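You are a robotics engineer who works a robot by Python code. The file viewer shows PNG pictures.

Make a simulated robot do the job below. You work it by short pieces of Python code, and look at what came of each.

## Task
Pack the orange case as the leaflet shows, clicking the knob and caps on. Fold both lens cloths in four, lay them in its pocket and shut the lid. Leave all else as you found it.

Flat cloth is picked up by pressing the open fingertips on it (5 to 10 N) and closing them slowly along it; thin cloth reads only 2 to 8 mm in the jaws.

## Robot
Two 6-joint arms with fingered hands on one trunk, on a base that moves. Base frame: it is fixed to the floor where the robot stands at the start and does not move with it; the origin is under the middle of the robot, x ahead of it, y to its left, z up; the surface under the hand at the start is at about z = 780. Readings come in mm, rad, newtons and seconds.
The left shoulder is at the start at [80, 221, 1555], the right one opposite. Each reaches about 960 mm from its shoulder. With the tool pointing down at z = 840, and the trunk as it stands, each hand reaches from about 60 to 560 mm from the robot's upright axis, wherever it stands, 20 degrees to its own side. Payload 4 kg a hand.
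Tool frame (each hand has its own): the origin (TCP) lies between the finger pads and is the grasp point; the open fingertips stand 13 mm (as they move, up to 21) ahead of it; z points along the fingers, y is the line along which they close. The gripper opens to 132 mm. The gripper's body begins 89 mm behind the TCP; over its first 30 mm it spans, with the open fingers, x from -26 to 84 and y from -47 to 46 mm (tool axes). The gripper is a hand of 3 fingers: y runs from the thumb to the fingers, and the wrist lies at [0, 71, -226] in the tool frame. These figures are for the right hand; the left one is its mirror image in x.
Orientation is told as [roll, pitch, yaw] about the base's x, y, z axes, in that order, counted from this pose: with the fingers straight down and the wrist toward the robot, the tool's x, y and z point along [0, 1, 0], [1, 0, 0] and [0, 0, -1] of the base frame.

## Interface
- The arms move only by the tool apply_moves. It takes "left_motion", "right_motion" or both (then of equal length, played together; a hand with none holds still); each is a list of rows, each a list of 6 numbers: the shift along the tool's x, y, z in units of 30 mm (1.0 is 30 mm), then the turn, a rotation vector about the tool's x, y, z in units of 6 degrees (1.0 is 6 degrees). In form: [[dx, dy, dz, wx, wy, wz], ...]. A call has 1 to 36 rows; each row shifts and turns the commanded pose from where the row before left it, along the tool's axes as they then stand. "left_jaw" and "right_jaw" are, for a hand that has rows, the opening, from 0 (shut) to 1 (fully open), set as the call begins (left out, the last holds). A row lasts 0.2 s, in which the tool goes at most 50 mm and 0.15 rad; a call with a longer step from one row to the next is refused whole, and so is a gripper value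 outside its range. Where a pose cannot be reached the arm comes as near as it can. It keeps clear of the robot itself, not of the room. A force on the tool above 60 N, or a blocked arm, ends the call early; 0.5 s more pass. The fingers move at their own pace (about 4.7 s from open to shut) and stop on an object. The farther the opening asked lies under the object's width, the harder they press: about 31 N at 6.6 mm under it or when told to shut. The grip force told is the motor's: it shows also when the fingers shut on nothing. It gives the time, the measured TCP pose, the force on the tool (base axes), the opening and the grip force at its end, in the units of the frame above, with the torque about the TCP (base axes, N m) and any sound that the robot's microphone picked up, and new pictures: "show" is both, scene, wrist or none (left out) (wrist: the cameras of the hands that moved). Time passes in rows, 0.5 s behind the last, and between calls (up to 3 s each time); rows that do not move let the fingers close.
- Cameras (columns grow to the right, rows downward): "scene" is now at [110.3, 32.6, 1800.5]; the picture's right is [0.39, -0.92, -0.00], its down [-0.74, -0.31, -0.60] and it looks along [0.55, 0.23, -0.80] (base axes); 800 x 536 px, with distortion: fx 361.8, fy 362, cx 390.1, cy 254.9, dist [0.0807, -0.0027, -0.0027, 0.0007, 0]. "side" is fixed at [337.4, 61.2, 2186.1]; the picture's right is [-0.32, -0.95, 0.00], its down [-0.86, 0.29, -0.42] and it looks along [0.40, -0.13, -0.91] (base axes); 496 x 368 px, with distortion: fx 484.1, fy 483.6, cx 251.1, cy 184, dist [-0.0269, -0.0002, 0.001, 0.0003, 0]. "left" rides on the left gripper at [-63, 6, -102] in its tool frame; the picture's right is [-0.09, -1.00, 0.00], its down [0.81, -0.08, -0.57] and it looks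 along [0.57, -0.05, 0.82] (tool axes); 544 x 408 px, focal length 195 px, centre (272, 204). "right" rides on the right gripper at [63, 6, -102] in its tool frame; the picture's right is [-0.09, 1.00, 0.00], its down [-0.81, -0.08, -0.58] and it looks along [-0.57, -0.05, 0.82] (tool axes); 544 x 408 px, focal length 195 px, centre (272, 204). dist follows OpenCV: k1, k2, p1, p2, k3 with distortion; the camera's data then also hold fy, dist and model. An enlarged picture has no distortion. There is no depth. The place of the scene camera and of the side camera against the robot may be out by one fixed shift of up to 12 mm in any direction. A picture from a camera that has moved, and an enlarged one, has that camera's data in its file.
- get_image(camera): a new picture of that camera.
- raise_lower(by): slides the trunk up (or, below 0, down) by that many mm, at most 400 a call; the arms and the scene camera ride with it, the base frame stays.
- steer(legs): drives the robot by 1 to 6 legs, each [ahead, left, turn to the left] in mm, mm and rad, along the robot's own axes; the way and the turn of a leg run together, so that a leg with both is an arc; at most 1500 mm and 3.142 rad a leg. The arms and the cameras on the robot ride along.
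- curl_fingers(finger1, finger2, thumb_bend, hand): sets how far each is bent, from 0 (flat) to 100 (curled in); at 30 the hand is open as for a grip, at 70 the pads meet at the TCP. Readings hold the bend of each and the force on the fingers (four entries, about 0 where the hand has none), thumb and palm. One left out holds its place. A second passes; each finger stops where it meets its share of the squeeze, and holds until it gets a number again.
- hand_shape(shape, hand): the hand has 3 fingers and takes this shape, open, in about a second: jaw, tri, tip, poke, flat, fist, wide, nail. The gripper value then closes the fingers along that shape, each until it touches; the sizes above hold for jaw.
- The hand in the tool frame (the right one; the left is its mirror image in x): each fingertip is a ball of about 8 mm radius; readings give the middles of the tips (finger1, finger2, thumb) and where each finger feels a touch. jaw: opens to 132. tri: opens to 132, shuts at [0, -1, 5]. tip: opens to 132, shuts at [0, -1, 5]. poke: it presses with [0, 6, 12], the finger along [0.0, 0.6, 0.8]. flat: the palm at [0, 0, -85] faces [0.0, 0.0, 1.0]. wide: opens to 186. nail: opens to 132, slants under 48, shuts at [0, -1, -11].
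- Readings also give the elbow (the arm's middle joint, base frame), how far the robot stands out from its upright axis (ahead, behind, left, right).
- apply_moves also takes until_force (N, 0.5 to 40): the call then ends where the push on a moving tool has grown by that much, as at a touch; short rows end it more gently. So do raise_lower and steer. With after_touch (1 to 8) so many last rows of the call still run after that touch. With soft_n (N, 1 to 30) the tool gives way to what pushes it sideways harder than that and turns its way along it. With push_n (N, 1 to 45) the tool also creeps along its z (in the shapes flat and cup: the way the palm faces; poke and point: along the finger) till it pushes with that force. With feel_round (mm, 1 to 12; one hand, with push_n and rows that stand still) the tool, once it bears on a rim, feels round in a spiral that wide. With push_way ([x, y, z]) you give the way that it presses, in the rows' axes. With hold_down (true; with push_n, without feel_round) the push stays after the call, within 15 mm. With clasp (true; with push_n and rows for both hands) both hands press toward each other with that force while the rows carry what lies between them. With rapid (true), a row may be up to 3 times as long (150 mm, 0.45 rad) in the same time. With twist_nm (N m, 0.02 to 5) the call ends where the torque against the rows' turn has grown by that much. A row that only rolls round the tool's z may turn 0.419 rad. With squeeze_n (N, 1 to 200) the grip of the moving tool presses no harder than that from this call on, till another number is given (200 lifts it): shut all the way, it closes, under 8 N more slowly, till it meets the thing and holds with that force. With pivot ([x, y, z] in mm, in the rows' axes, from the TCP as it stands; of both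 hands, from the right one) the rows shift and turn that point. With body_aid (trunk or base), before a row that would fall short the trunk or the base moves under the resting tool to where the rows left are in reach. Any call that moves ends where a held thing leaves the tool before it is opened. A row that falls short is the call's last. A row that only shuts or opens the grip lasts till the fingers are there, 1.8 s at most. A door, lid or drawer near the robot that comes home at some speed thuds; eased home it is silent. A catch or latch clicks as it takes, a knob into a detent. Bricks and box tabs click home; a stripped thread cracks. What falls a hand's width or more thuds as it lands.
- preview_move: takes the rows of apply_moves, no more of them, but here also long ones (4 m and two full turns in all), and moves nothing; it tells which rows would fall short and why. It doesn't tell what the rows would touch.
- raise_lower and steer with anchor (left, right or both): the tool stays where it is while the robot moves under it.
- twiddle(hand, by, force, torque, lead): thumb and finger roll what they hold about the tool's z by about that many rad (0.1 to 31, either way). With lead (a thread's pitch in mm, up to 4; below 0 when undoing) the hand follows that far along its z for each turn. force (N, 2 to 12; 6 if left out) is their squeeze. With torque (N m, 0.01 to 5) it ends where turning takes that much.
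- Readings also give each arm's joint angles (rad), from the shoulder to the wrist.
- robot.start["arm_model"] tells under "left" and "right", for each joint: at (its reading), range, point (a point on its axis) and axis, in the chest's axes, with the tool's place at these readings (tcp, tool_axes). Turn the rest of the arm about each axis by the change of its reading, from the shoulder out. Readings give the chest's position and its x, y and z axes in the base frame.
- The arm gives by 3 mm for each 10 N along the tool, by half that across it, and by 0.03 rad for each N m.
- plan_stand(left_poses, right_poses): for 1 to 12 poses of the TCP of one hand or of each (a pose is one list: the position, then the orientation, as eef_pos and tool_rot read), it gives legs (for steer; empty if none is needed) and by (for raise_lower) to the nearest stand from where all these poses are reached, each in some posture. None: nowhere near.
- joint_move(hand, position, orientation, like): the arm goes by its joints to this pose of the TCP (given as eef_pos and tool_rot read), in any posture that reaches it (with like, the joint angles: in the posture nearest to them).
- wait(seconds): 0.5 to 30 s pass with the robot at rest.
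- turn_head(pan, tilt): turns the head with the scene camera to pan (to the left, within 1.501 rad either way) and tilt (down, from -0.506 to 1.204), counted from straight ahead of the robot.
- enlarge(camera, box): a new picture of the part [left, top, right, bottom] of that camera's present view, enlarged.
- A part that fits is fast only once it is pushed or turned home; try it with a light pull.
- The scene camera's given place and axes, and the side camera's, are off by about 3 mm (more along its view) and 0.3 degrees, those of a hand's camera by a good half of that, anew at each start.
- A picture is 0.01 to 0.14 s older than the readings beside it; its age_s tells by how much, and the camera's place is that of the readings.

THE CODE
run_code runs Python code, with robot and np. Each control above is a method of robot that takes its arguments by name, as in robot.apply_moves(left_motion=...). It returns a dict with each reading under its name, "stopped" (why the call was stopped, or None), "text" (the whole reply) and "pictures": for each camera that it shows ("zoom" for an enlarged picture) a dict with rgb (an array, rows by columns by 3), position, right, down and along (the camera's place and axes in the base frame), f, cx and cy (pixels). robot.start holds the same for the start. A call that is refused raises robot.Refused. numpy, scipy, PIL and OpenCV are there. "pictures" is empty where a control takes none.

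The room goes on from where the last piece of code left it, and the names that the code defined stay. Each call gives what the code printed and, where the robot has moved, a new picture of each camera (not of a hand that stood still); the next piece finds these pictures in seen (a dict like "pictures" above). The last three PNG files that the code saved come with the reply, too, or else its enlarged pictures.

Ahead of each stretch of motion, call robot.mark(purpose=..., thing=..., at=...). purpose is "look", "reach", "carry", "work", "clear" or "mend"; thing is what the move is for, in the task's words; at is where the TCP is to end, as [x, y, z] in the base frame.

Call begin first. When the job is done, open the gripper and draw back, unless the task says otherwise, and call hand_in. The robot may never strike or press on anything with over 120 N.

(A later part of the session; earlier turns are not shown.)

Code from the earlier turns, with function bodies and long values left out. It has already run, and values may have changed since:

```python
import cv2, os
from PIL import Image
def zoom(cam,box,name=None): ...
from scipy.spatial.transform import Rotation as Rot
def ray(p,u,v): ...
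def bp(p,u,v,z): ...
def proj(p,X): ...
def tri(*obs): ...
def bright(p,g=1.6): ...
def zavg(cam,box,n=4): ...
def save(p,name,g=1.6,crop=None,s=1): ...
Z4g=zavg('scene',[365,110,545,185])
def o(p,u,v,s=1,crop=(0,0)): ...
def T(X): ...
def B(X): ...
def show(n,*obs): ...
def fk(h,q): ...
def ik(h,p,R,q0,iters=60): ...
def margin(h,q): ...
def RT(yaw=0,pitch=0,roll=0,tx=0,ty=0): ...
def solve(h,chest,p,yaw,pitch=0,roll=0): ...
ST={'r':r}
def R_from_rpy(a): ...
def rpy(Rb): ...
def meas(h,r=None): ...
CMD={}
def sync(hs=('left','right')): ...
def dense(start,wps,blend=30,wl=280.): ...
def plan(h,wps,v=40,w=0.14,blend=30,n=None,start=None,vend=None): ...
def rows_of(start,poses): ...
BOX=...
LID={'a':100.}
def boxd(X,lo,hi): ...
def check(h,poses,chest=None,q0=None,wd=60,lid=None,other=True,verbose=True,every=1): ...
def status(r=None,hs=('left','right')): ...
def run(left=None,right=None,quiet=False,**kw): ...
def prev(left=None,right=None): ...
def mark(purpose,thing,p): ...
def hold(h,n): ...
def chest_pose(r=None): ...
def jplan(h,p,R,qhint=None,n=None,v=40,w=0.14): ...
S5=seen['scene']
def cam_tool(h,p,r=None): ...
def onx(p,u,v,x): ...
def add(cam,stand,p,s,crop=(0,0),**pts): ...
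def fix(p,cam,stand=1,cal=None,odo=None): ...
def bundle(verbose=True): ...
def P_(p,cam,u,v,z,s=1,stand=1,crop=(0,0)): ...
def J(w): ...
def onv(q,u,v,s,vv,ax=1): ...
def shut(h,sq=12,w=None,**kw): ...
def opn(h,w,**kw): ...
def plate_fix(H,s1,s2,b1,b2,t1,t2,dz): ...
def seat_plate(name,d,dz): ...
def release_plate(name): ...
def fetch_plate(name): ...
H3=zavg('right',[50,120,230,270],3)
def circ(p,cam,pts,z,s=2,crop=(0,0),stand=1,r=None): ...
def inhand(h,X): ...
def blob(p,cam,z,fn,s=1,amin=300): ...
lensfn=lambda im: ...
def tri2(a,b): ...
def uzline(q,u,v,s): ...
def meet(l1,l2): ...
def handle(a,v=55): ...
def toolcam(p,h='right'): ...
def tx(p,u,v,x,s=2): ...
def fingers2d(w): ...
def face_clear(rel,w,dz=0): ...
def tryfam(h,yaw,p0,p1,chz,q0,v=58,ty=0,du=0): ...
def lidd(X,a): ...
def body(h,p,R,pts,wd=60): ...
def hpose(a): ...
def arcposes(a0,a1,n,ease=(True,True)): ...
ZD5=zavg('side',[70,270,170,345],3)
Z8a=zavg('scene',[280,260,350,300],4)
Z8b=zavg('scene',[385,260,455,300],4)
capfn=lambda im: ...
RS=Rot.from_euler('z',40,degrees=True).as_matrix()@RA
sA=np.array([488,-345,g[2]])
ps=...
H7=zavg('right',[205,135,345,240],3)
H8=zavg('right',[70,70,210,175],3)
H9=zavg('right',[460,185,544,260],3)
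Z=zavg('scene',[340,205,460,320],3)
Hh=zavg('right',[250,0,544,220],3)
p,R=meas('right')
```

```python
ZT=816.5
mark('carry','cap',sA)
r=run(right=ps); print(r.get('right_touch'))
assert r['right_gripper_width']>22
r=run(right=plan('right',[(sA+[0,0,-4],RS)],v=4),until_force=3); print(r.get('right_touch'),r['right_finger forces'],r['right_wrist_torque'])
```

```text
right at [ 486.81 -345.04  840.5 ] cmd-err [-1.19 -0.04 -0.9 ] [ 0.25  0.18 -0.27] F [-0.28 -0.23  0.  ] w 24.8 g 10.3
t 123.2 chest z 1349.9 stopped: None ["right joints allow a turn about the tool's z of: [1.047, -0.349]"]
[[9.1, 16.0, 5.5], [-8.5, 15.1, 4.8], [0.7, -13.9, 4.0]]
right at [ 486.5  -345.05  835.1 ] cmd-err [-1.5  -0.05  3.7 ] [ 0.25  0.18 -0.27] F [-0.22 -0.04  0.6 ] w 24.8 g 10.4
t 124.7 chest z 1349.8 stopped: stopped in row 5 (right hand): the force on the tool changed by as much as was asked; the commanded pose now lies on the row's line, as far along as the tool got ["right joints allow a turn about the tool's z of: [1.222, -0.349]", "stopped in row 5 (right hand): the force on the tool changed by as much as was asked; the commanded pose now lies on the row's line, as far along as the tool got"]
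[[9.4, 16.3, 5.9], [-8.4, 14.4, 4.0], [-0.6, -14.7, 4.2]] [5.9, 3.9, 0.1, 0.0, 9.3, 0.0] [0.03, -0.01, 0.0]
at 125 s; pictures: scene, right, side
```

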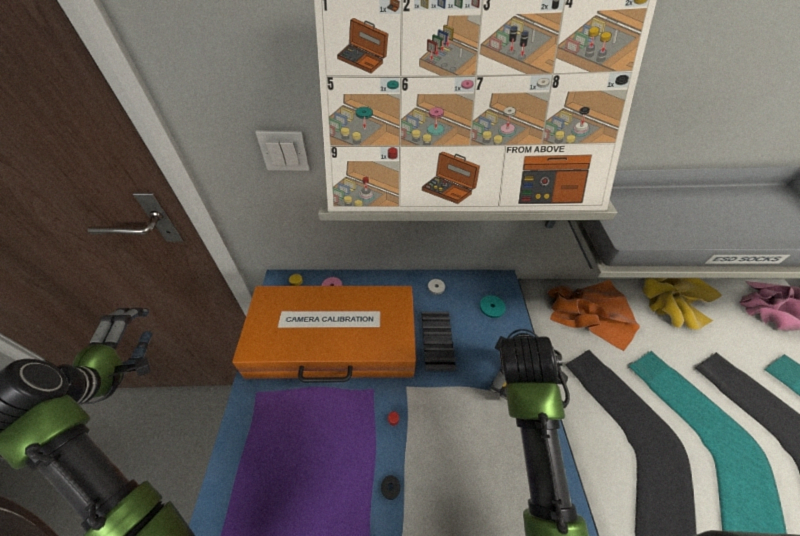

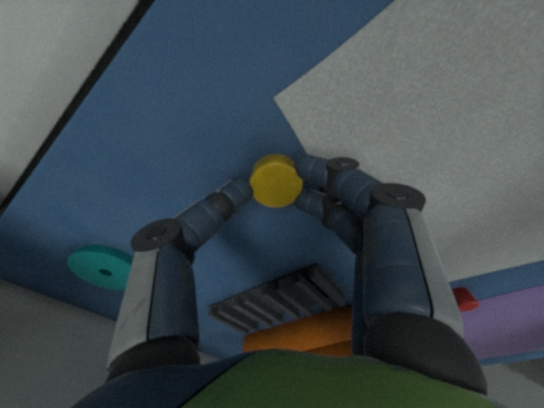

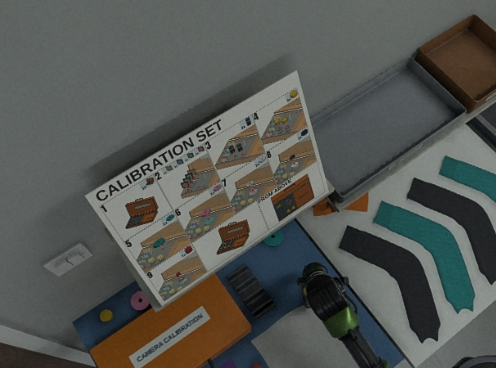

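```python
def fkpath(h,p,R,qhint,n=12):
    cp,cR=chest_pose(); q0=np.array(ST['r'][h+'_joint angles'],float)
    q1,e=ik(h,cR.T@(np.array(p,float)-cp),cR.T@R,qhint,200)
    f=lambda q:(lambda a:(cR@a[0]+cp,cR@a[1]))(fk(h,q))
    a0,A0=f(q0); a1,A1=f(q1); d0=CMD[h][0]-a0; d1=np.array(p)-a1
    r0=Rot.from_matrix(CMD[h][1]@A0.T).as_rotvec(); r1=Rot.from_matrix(R@A1.T).as_rotvec(); wps=[]
    for s in np.linspace(0,1,n+1)[1:]:
        a,A=f(q0+(q1-q0)*s); wps.append((a+d0*(1-s)+d1*s,Rot.from_rotvec(r0*(1-s)+r1*s).as_matrix()@A))
    return wps
RP=RT(-110,0); gP=np.array([733.7,55.3,832.])
wl=fkpath('left',[665,125,948],RT(-104,24),[-0.1,0.4,0,1.6,-0.8,-1.3,-1.8])+[(np.array([728,70,918]),RT(-110,11)),(gP+[0,0,52],RT(-110,2)),(gP+[0,0,24],RP)]
psL=plan('left',wl,blend=40); check('left',psL,wd=66)
print(np.array([x for x,_ in psL]).round())
p,R=CMD['right']; waitR=np.array([470,-490,925.])
psR=plan('right',[(p+[0,0,45],R),(waitR,RT(140,10))],blend=40); check('right',psR,wd=44)
prev(psL,psR)
```

```text
left 20 rows; ikerr 0.0 margin 0.34 dq 0.23 {'wall': (26, 'palm'), 'table': (42, 'finger'), 'shelf': (9, 'wrist'), 'leaflet': (35, 'wrist'), 'case': (21, 'finger'), 'lid': (14, 'finger')} q [-0.23  0.62  0.    1.1  -0.69 -1.61 -1.76]
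[[552. 384. 949.]
 [567. 368. 943.]
 [580. 351. 938.]
 [593. 334. 934.]
 [604. 316. 930.]
 [614. 299. 927.]
 [623. 281. 925.]
 [632. 262. 923.]
 [639. 244. 923.]
 [646. 226. 923.]
 [651. 207. 925.]
 [656. 188. 928.]
 [660. 169. 933.]
 [663. 149. 939.]
 [667. 127. 945.]
 [692. 102. 935.]
 [718.  78. 922.]
 [732.  61. 897.]
 [734.  55. 869.]
 [734.  55. 856.]]
right 7 rows; ikerr 0.0 margin 0.11 dq 0.11 {'table': (38, 'finger')} q [ 0.47 -0.18  0.    2.35 -0.09 -1.34 -2.89]
every row is in reach
left fingertips at the last pose, as now bent (base frame): [[674.0, 239.0, 850.0], [698.0, 238.0, 850.0], [689.0, 296.0, 851.0]]
right fingertips at the last pose, as now bent (base frame): [[569.0, -334.0, 916.0], [580.0, -313.0, 919.0], [613.0, -340.0, 924.0]]
at 125 s; pictures: scene, side
```

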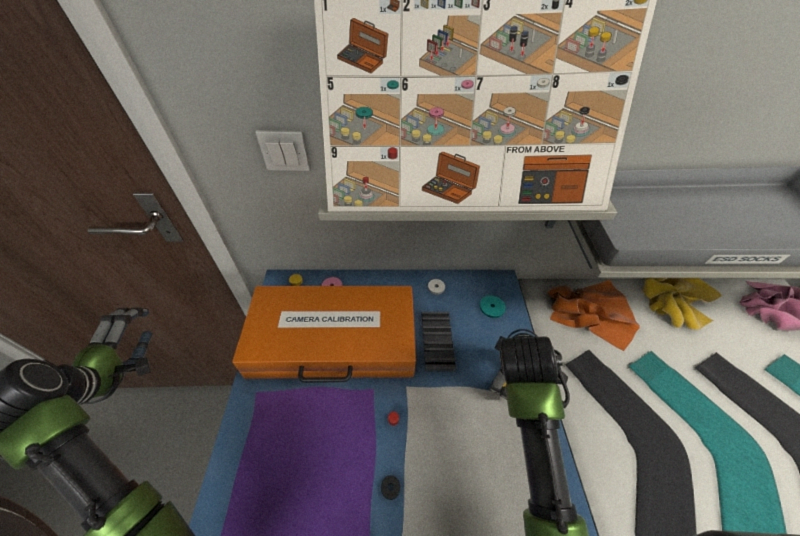

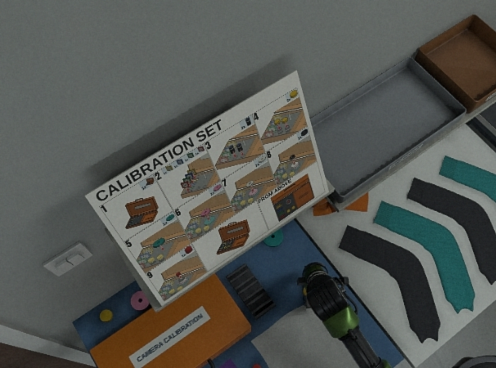

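```python
import glob
fs=sorted(glob.glob('*'),key=os.path.getmtime); print(len(fs)); print([f for f in fs if 'zoom' not in f][-40:])
f=[f for f in fs if f.endswith('right.png')][-1]; print(Image.open(f).info)
```

```text
6
['now.json', 'printed.txt', 'c.png', 'a.png', 'b.png', 'pics']
Traceback (most recent call last):
  File "code62", line 4, in <module>
    f=[f for f in fs if f.endswith('right.png')][-1]; print(Image.open(f).info)
      ~~~~~~~~~~~~~~~~~~~~~~~~~~~~~~~~~~~~~~~~~~^^^^
IndexError: list index out of range
at 125 s; pictures: none, as the robot has not moved
```

```python
fs=sorted(glob.glob('pics/*'),key=os.path.getmtime); print(len(fs)); rr=[f for f in fs if 'right' in f]; print(rr[-14:])
print(Image.open([f for f in rr if f.endswith('png')][-1]).info)
```

```text
712
['pics/178_right.json', 'pics/222_right.png', 'pics/090_right.json', 'pics/027_right.json', 'pics/088_right.json', 'pics/027_right.png', 'pics/178_right.png', 'pics/203_right.png', 'pics/229_right.png', 'pics/152_right.json', 'pics/092_right.json', 'pics/305_right.png', 'pics/000_right.json', 'pics/238_right.png']
{}
at 125 s; pictures: none, as the robot has not moved
```

```python
import json
def loadpic(f):
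    d=json.load(open(f)); d={k:(np.array(v) if isinstance(v,list) else v) for k,v in d.items()}; d['rgb']=np.array(Image.open(f.replace('.json','.png')).convert('RGB')); return d
c=[]
for f in sorted(glob.glob('pics/*_right.json')):
    d=json.load(open(f))
    if d['position'][2]>1120 and T(d['position'])[0]>400: print(f,T(d['position'])); c.append(f)
A1=loadpic(c[0]); A2=loadpic(c[-1])
im=np.vstack([bright(A1,2.4)[:310,:330],bright(A2,2.4)[:310,:330]]); Image.fromarray(cv2.resize(im,None,fx=2,fy=2,interpolation=cv2.INTER_CUBIC)).save('a.png')
```

```text
pics/249_right.json [ 650.88    9.16 1164.8 ]
pics/255_right.json [ 516.57   -5.32 1132.7 ]
at 125 s; pictures: a.png
```

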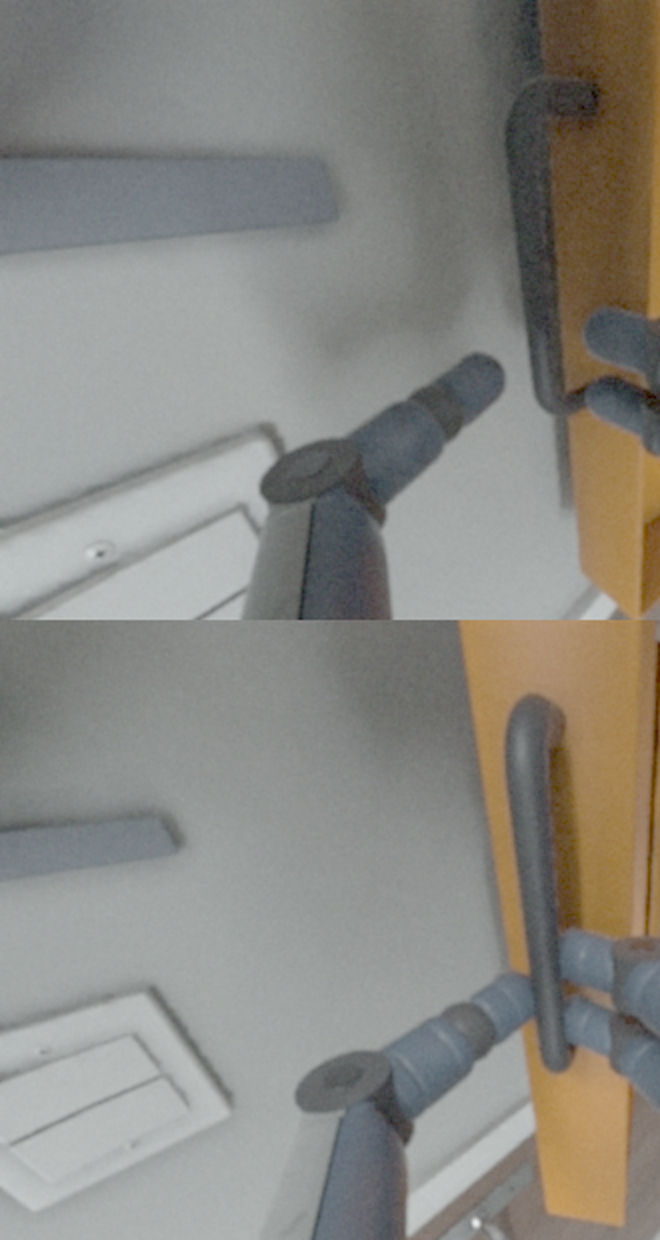

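```python
print(tri2((A1,'right',1,322,160,2),(A2,'right',1,160,817-620,2)),tri2((A1,'right',1,338,220,2),(A2,'right',1,178,850-620,2)))
print('switch',tri2((A1,'right',1,262,428,2),(A2,'right',1,147,992-620,2)))
for A,pts in((A1,[(0,157),(0,252)]),(A2,[(0,828-620),(0,878-620)])):
    print([onv(fix(A,'right'),u,v,2,790,0) for u,v in pts])
save(Z4g,'a.png',2.4,crop=(0,150,300,330),s=3); 
im=bright(S5,2.2)[30:110,350:560]; Image.fromarray(cv2.resize(im,None,fx=5,fy=5,interpolation=cv2.INTER_CUBIC)).save('b.png')
```

```text
(array([ 787.8 ,   -6.92, 1106.41]), [0.1, 0.1]) (array([ 790.4 ,    8.1 , 1106.03]), [0.7, 0.7])
switch (array([ 799.44,   68.66, 1147.67]), [1.0, 1.0])
[array([ 790.  ,   -7.52, 1167.18]), array([ 790.  ,    8.89, 1174.97])]
[array([ 790.  ,   -8.64, 1155.39]), array([ 790.  ,    8.16, 1164.8 ])]
at 125 s; pictures: a.png, b.png
```

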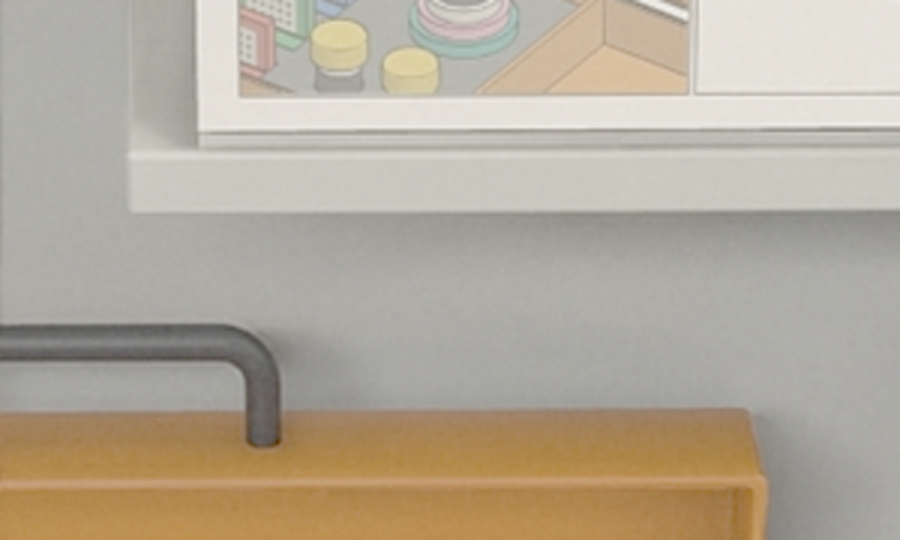

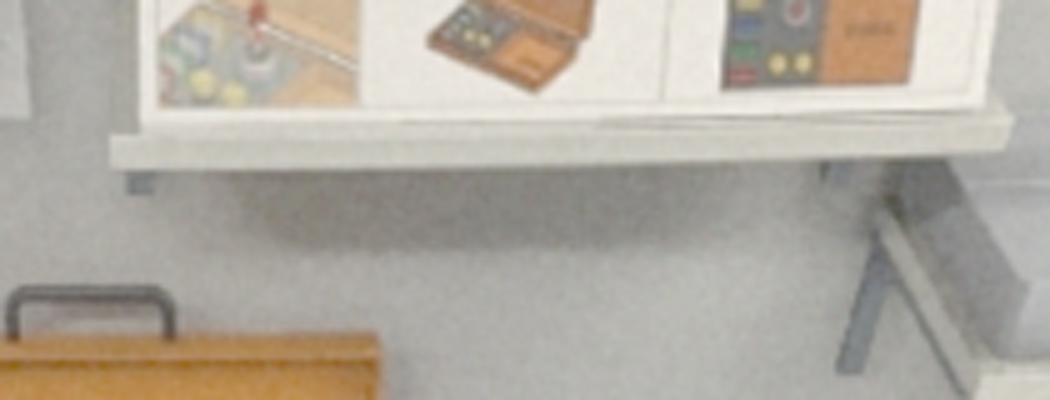

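```python
BOX['brk1']=([786,-9,1104],[805,9,1206]); BOX['brk2']=([600,-9,1188],[805,9,1206]); BOX['switch']=([788,66,1145],[805,160,1235]); BOX['wall']=([800,-3000,0],[900,3000,3000]); BOX['table']=([200,-442,790],[796,240,ZT])
_body=body
def body(h,p,R,pts,wd=60):
    X,rad,names=_body(h,p,R,pts,wd); y=wd/2+8.5
    tp=np.array([[12,y,6],[-12,y,6],[0,-y,5]])@R.T+p
    return np.vstack([X,tp]),np.r_[rad,10,10,10],names+['tip']*3
wl=fkpath('left',[665,150,958],RT(-104,22),[-0.1,0.4,0,1.6,-0.8,-1.3,-1.8])
n=len(wl); wl=[(x+[0,0,28*np.sin(np.pi*(i+1)/n)],R_) for i,(x,R_) in enumerate(wl)]
wl+=[(np.array([730,118,925]),RT(-110,9)),(gP+[0,8,48],RT(-110,2)),(gP+[0,0,24],RP)]
psL=plan('left',wl,blend=36); check('left',psL,wd=66)
```

```text
left 20 rows; ikerr 0.0 margin 0.27 dq 0.22 {'wall': (31, 'palm'), 'table': (24, 'tip'), 'shelf': (17, 'wrist'), 'leaflet': (44, 'wrist'), 'case': (21, 'finger'), 'brk1': (25, 'wrist'), 'brk2': (6, 'wrist'), 'lid': (12, 'tip')} q [-0.23  0.62  0.    1.1  -0.69 -1.61 -1.76]
at 125 s; pictures: none, as the robot has not moved
```

```python
wl2=wl[:n]+[(np.array([730,135,928]),RT(-110,9)),(gP+[0,40,52],RT(-110,2)),(gP+[0,0,34],RP),(gP+[0,0,22],RP)]
psL=plan('left',wl2,blend=36); check('left',psL,wd=66)
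mark('clear','cap',waitR); opn('right',42,quiet=True)
mark('reach','pink disc',gP); r=run(psL,psR,left_jaw=J(68))
print(r['left_fingertips'])
H=zavg('left',[180,100,360,235],3); save(H,'a.png',2.0,s=2)
```

```text
left 21 rows; ikerr 0.0 margin 0.27 dq 0.23 {'wall': (31, 'palm'), 'table': (21, 'tip'), 'shelf': (23, 'wrist'), 'case': (20, 'finger'), 'brk1': (24, 'wrist'), 'brk2': (18, 'wrist'), 'lid': (14, 'finger')} q [-0.23  0.62  0.    1.1  -0.69 -1.6  -1.76]
left at [734.88  53.76 852.9 ] cmd-err [ 1.18 -1.54 -1.1 ] [ 0.21  0.23 -0.12] F [ 0.6  -0.08 -0.2 ] w 67.6 g 0.0
right at [ 470.68 -490.33  924.7 ] cmd-err [ 0.68 -0.33 -0.3 ] [-0.33 -0.14  0.33] F [ 0.01 -0.32  1.1 ] w 42.4 g 0.0
t 131.8 chest z 1349.9 stopped: None ["left joints allow a turn about the tool's z of: [1.222, -1.396]", "right joints allow a turn about the tool's z of: [1.222, 0.0]"]
[[-13.0, 41.2, 5.7], [12.0, 41.7, 4.5], [0.1, -43.0, 3.8]]
at 132 s; pictures: scene, right, left, side, a.png
```

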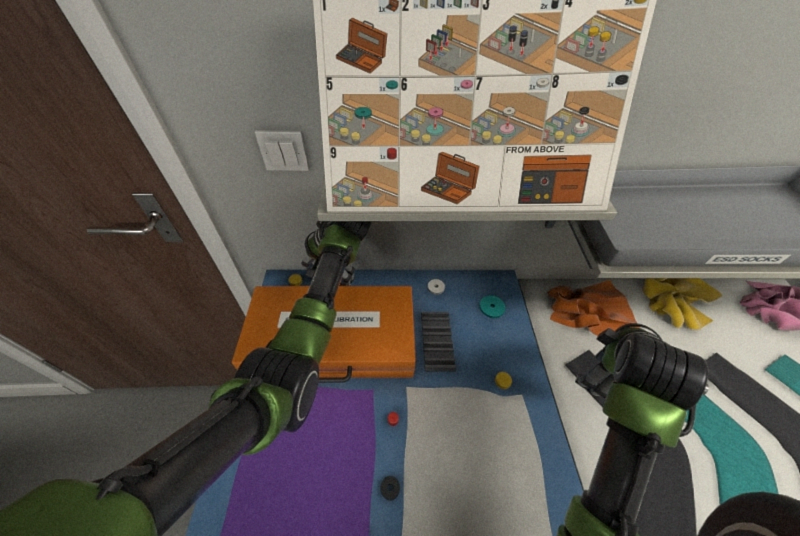

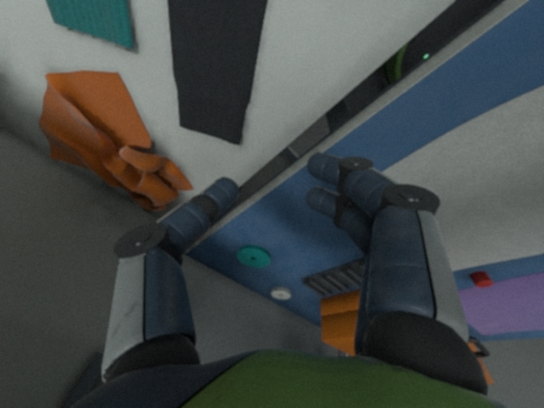

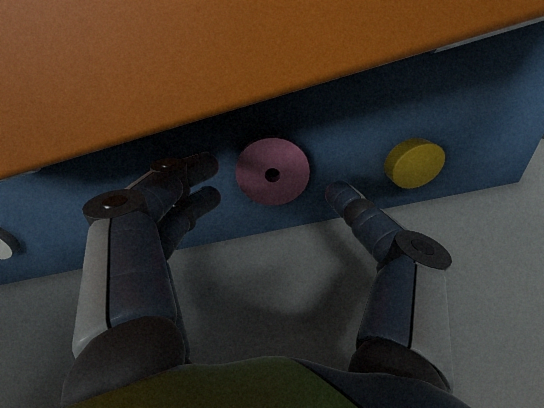

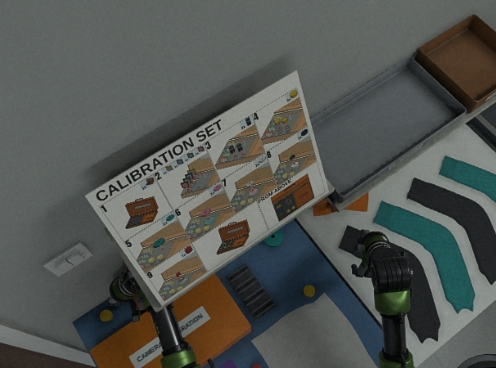

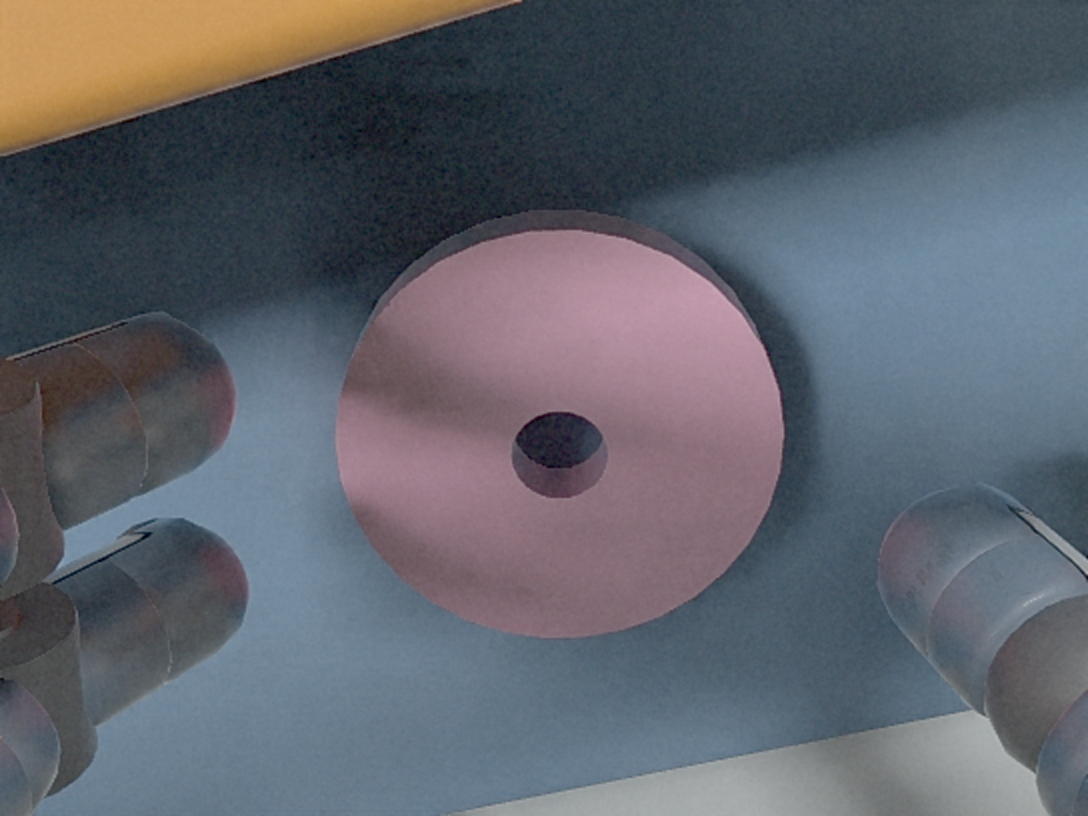

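```python
c=circ(H,'left',[(335,430),(784,430),(560,229),(560,638),(400,290),(720,290),(400,575),(720,575)],826.5)
circ(H,'left',[(512,455),(608,455),(560,411),(560,498)],826.5)
p,R=meas('left'); q=fix(H,'left'); tips=np.array([[-12,41.7,5],[12,41.7,5],[0,-42.7,4]])@R.T+p
print(proj(q,tips)*2, 8*q['f']*2/((tips-q['position'])@q['along']))
print('table edge',P_(H,'left',460,812,816.5,2),P_(H,'left',970,711,816.5,2))
e=p-CMD['left'][0]
g=np.r_[c[:2],827.]-RP@[0,1.0,0]
r=run(left=plan('left',[(g-e+[0,0,12],RP),(g-e,RP)],v=5,blend=0),until_force=3)
print(r.get('left_touch'),r['left_finger forces'],r['left_wrist_torque'],r['left_fingertips'])
H=zavg('left',[180,115,360,250],3); save(H,'a.png',2.0,s=2)
```

```text
centre [736.72  54.08] dia 53.91 res 0.17 z 826.5
centre [736.79  54.08] dia 11.62 res 0.0 z 826.5
[[138.43 390.87]
 [162.73 595.34]
 [952.45 567.72]] [81.98 73.25 75.16]
table edge [798.75  21.16 816.5 ] [798.78 101.85 816.5 ]
left at [737.47  55.07 835.  ] cmd-err [ 1.58 -1.49  6.9 ] [ 0.1   0.27 -0.18] F [ 0.29 -0.09  0.2 ] w 68.0 g 0.0
t 133.7 chest z 1349.8 stopped: stopped in row 7 (left hand): the force on the tool changed by as much as was asked; the commanded pose now lies on the row's line, as far along as the tool got ["left joints allow a turn about the tool's z of: [1.222, -1.047]", "stopped in row 7 (left hand): the force on the tool changed by as much as was asked; the commanded pose now lies on the row's line, as far along as the tool got"]
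None [0.0, 0.3, 0.0, 0.0, 0.0, 0.0] [-0.01, 0.03, 0.04] [[-13.0, 41.2, 5.7], [12.0, 41.7, 4.5], [0.1, -43.0, 3.8]]
at 134 s; pictures: scene, left, side, a.png
```

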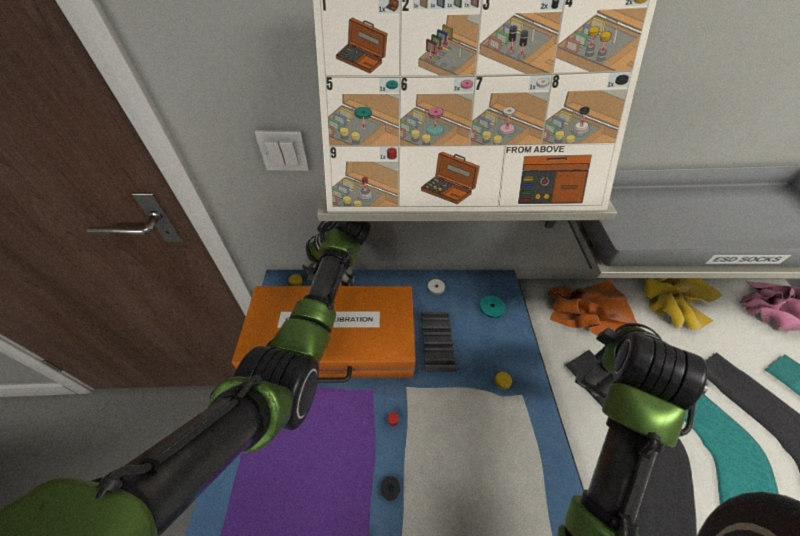

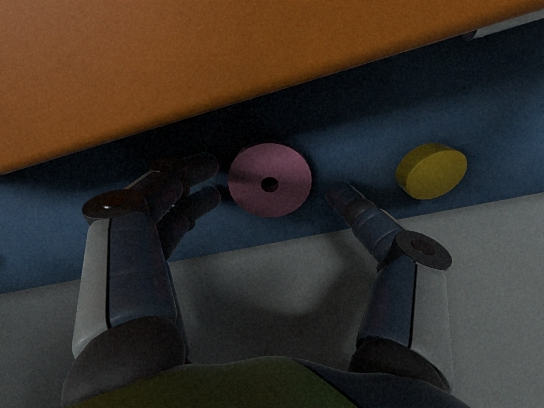

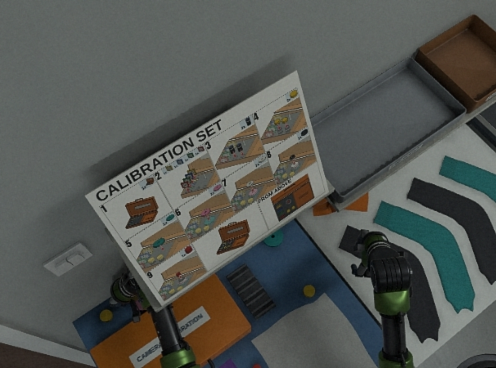

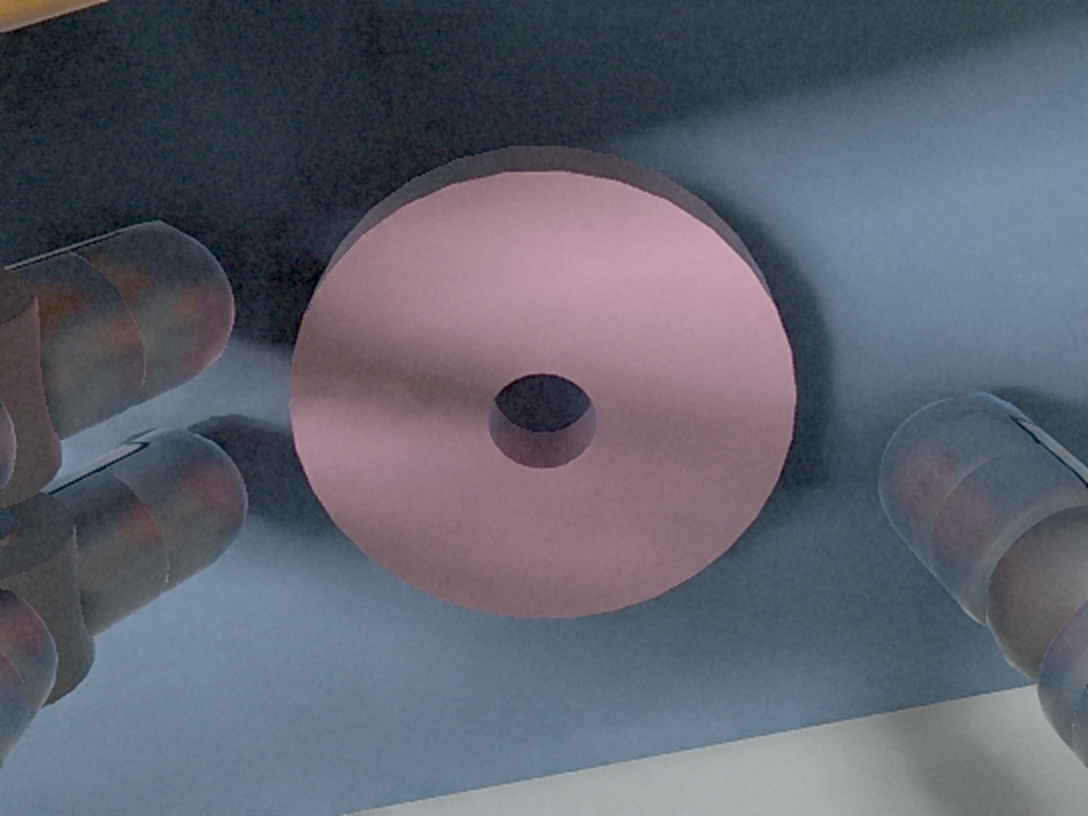

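```python
for z in (826.5,829,831): circ(H,'left',[(289,390),(798,390),(545,170),(545,619),(360,238),(725,238),(365,552),(720,552)],z)
print('table edge',P_(H,'left',350,813,816.5,2),P_(H,'left',1030,686,816.5,2))
HB=zavg('left',[380,130,480,205],3); save(HB,'b.png',2.0,s=2)
r=shut('left',8); print(r.get('left_touch'),r['left_finger forces'],r['left_fingertips'])
H=zavg('left',[180,115,360,250],3); save(H,'a.png',2.0,s=2)
```

```text
centre [736.75  54.15] dia 54.01 res 0.3 z 826.5
centre [735.41  54.53] dia 52.8 res 0.29 z 829
centre [734.34  54.84] dia 51.83 res 0.29 z 831
table edge [798.93   7.26 816.5 ] [799.13 106.19 816.5 ]
left at [737.38  55.82 835.4 ] cmd-err [-0.08  0.76  0.4 ] [ 0.11 -0.04 -0.  ] F [ 0.1  -1.39  1.6 ] w 44.0 g 7.8
t 136.0 chest z 1349.9 stopped: None ["left joints allow a turn about the tool's z of: [1.222, -1.047]"]
[[-10.1, 25.6, 6.8], [9.5, 26.1, 7.2], [-1.2, -24.5, 6.5]] [4.3, 4.0, 0.1, 0.1, 6.3, 0.0] [[-12.0, 31.6, 5.3], [11.7, 30.6, 5.3], [0.1, -29.5, 4.0]]
at 136 s; pictures: scene, left, side, b.png, a.png
```

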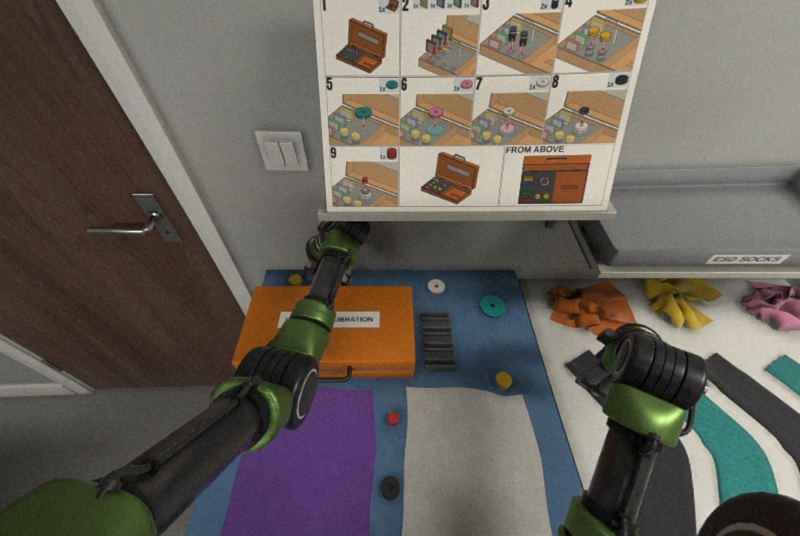

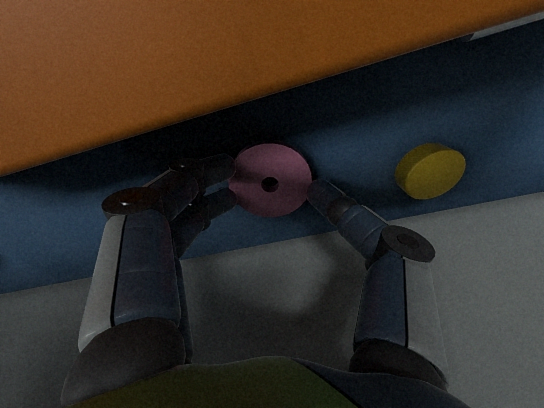

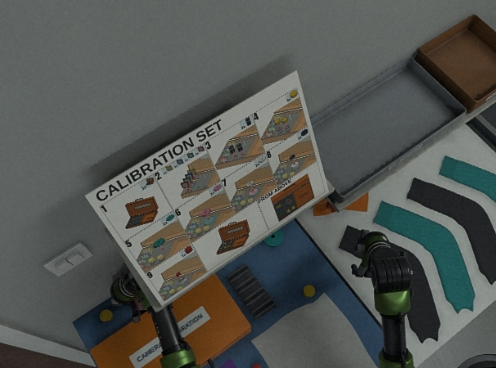

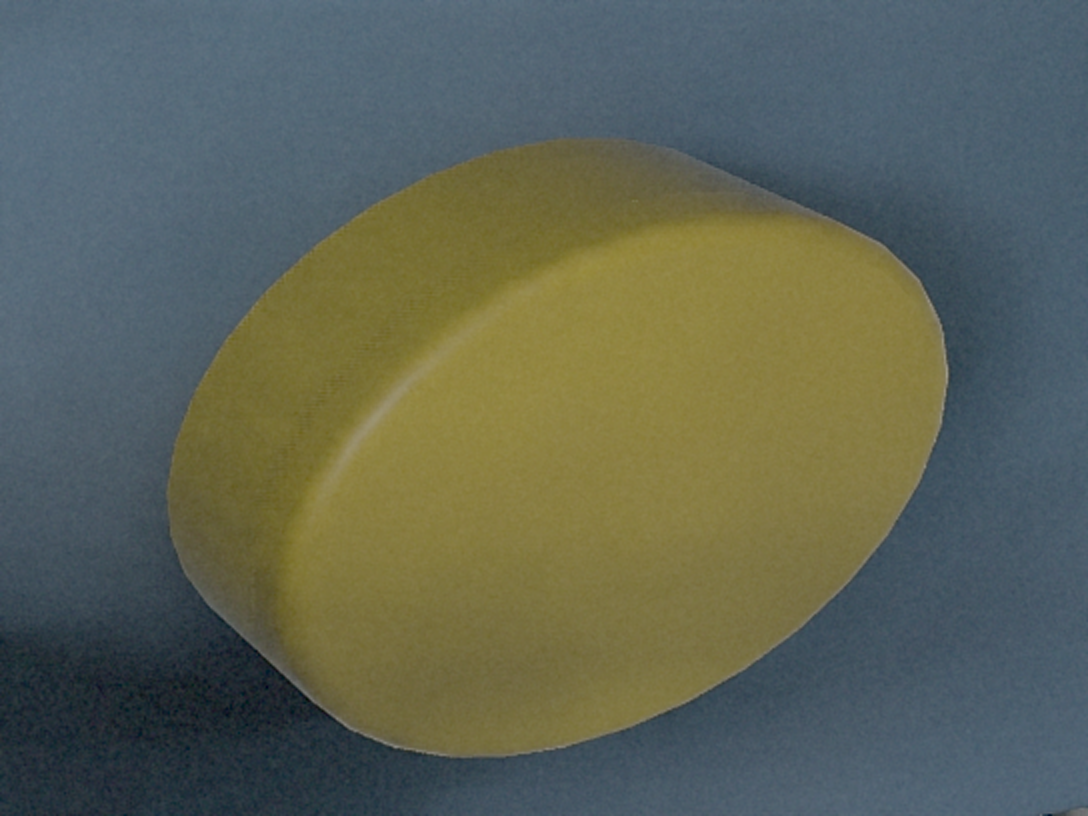

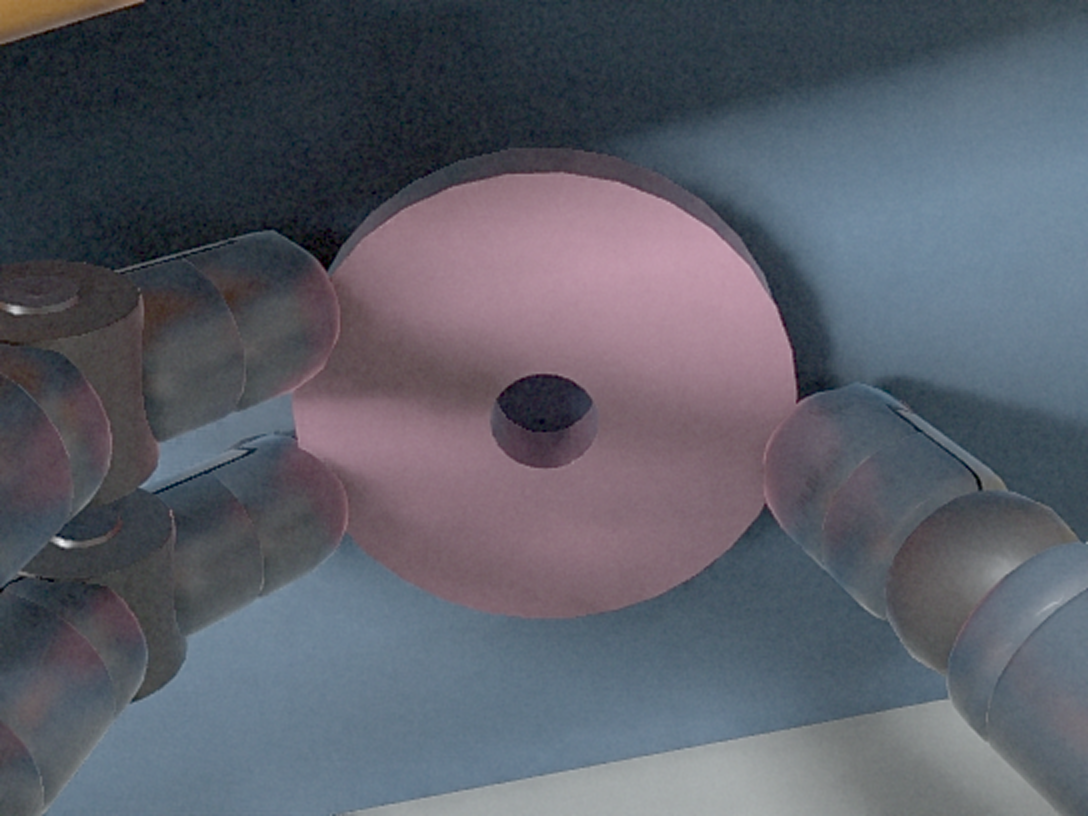

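```python
g=CMD['left'][0].copy(); zP=meas('left')[0][2]
sP=np.array([565,-292,g[2]]); mark('carry','pink disc',sP)
r=run(left=plan('left',[(g+[0,0,24],RP)],v=8)); print(r.get('left_touch'),r['left_finger forces'],r['left_fingertips'])
H=zavg('left',[180,115,360,250],2); save(H,'a.png',2.0,s=1.5)
RS=RT(-150)
ps=plan('left',[(g+[0,15,45],RP),(np.array([730,110,912]),RT(-110,6)),(np.array([700,120,950]),RT(-112,16)),(np.array([590,20,950]),RT(-125,14)),(np.array([560,-210,940]),RT(-145,6)),(sP+[0,0,45],RS),(sP+[0,0,6],RS)],blend=40)
check('left',ps,wd=50)
```

```text
left at [737.49  56.52 858.6 ] cmd-err [ 0.02  1.46 -0.4 ] [ 0.12 -0.17 -0.12] F [-0.48  0.15 -1.  ] w 44.0 g 7.7
t 137.4 chest z 1349.9 stopped: None ["left joints allow a turn about the tool's z of: [1.222, -1.396]"]
[[-10.0, 26.4, 6.7], [9.5, 25.3, 7.0], [-1.1, -24.1, 6.6]] [3.5, 3.2, 0.1, 0.1, 6.2, 0.0] [[-12.0, 31.6, 5.3], [11.7, 30.6, 5.3], [0.1, -29.5, 4.0]]
left 18 rows; ikerr 0.0 margin 0.21 dq 0.23 {'wall': (29, 'palm'), 'table': (9, 'tip'), 'shelf': (-10, 'wrist'), 'leaflet': (18, 'wrist'), 'case': (30, 'tip'), 'brk1': (20, 'wrist'), 'brk2': (-12, 'wrist'), 'lid': (14, 'tip')} q [-0.88  0.58  0.    1.13 -0.69 -1.57 -1.79]
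at 137 s; pictures: scene, left, side, a.png
```

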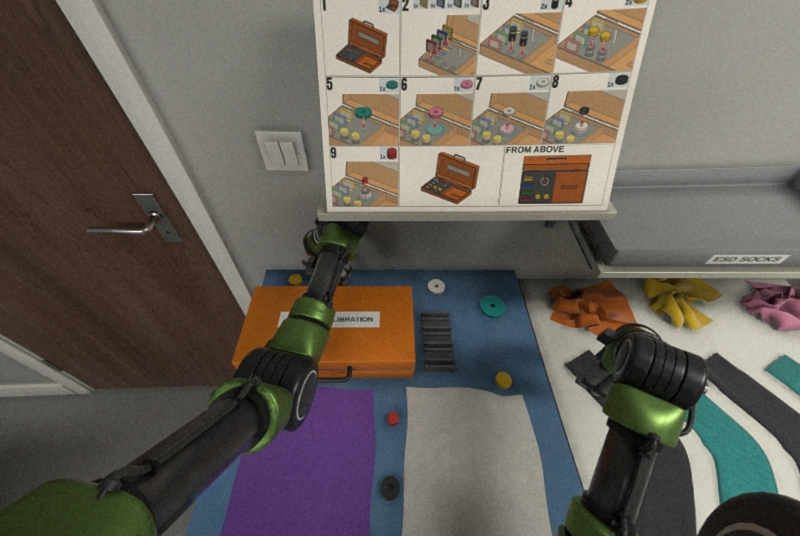

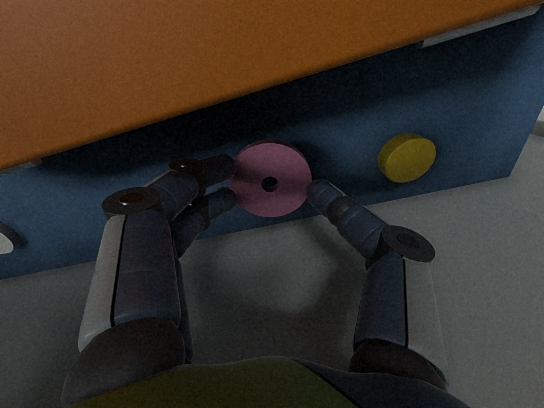

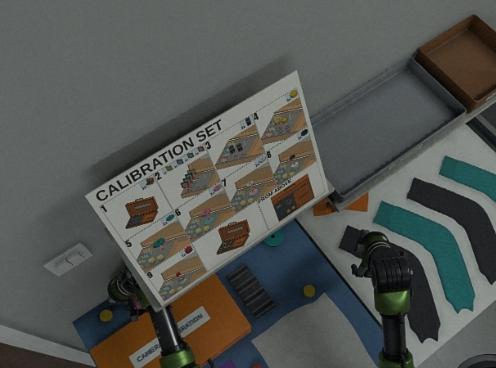

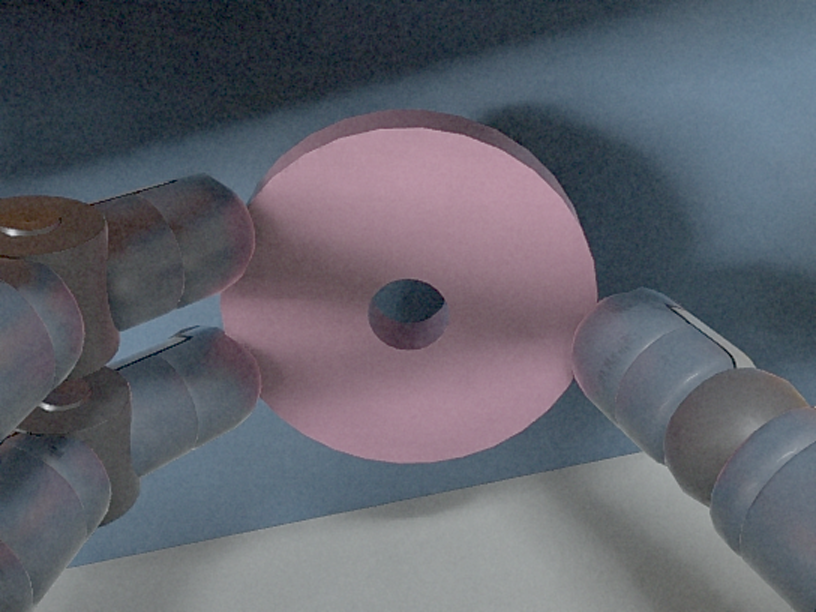

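```python
def check(h,poses,chest=None,q0=None,wd=60,lid=None,other=True,verbose=True,every=1,need=None,skip=('table',)):
    cp,cR=chest or chest_pose(); q=np.array(q0 if q0 is not None else ST['r'][h+'_joint angles'],float)
    lid=LID['a'] if lid is None else lid
    best={}; mm=9; ee=0; dq=0; oth=None
    if other is True:
        oh='left' if h=='right' else 'right'; po,Ro,pts,_=fk(oh,ST['r'][oh+'_joint angles'])
        oth=body(oh,cR@po+cp,cR@Ro,pts@cR.T+cp)
    for p,R in poses[::every]:
        qn,e=ik(h,cR.T@(p-cp),cR.T@R,q); dq=max(dq,np.abs(qn-q).max()); q=qn; ee=max(ee,e); mm=min(mm,margin(h,q))
        X,rad,names=body(h,p,R,fk(h,q)[2]@cR.T+cp,wd)
        ds={k:boxd(X,*b)-rad for k,b in BOX.items()}; ds['lid']=lidd(X,lid)-rad
        if oth is not None: ds['other']=(np.linalg.norm(X[:,None]-oth[0][None],axis=2)-oth[1][None]).min(1)-rad
        for k,d in ds.items():
            i=d.argmin()
            if k not in best or d[i]<best[k][0]: best[k]=(round(float(d[i])),names[i])
    if verbose: print(h,len(poses),'rows; ikerr',round(ee,3),'margin',round(mm,2),'dq',round(dq,2),{k:v for k,v in best.items() if v[0]<40},'q',q)
    if need is not None: assert ee<0.01 and mm>0.02 and all(v[0]>=need for k,v in best.items() if k not in skip),'clearance'
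    return q
ps=plan('left',[(g+[0,20,45],RP),(np.array([735,140,915]),RT(-110,6)),(np.array([705,148,952]),RT(-112,16)),(np.array([570,110,950]),RT(-125,14)),(np.array([548,-215,940]),RT(-145,8)),(sP+[0,0,45],RS),(sP+[0,0,6],RS)],blend=40)
check('left',ps,wd=50,need=10)
r=run(left=ps); assert r['left_gripper_width']>40
r=run(left=plan('left',[(sP+[0,0,-4],RS)],v=4),until_force=3); print(r.get('left_touch'),r['left_finger forces'])
```

```text
left 21 rows; ikerr 0.0 margin 0.21 dq 0.24 {'wall': (28, 'palm'), 'table': (8, 'tip'), 'shelf': (19, 'wrist'), 'case': (29, 'tip'), 'brk1': (19, 'wrist'), 'brk2': (20, 'wrist'), 'lid': (18, 'tip')} q [-0.88  0.58  0.    1.13 -0.69 -1.57 -1.79]
left at [568.44  77.69 947.9 ] cmd-err [  3.44 369.69 106.9 ] [ -2.99 -13.62  23.26] F [ 1.16 -0.67 -0.7 ] w 24.0 g 0.0
t 139.5 chest z 1349.9 stopped: stopped in row 9 (left hand): the held thing left the tool; the commanded pose is now the measured one ["left joints allow a turn about the tool's z of: [0.873, -0.524]", 'stopped in row 9 (left hand): the held thing left the tool; the commanded pose is now the measured one']
Traceback (most recent call last):
  File "code71", line 22, in <module>
    r=run(left=ps); assert r['left_gripper_width']>40
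                           ^^^^^^^^^^^^^^^^^^^^^^^^^^
AssertionError
at 140 s; pictures: scene, left, side
```

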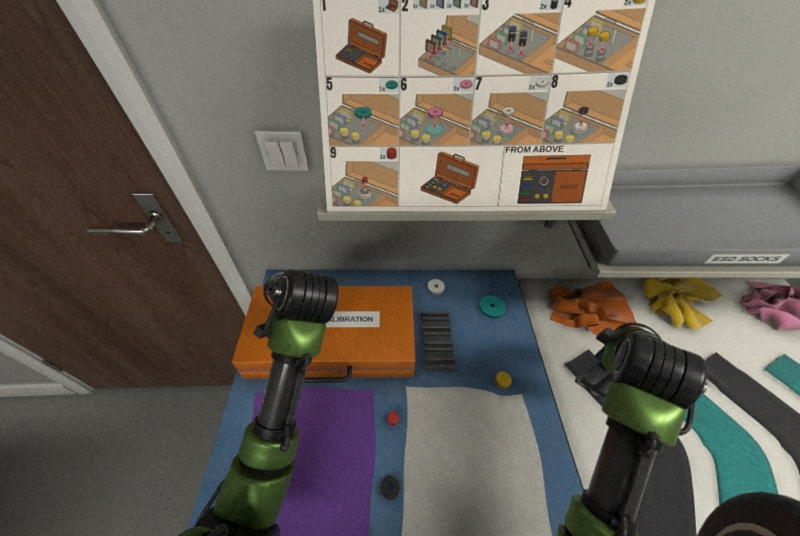

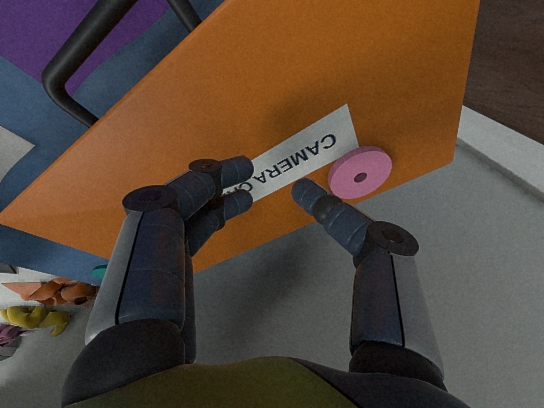

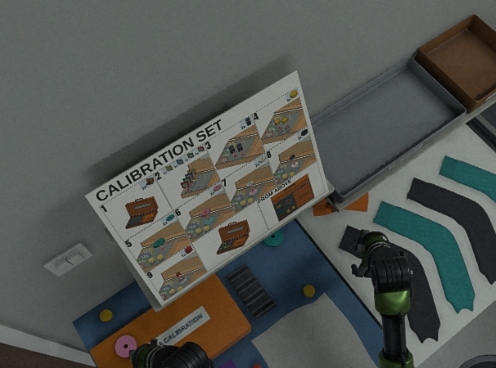

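```python
H=zavg('left',[300,125,420,215],3); save(H,'a.png',2.0,s=2)
ZD=zavg('side',[95,322,155,366],3); save(ZD,'b.png',2.0,s=2)
```

```text
at 140 s; pictures: a.png, b.png
```

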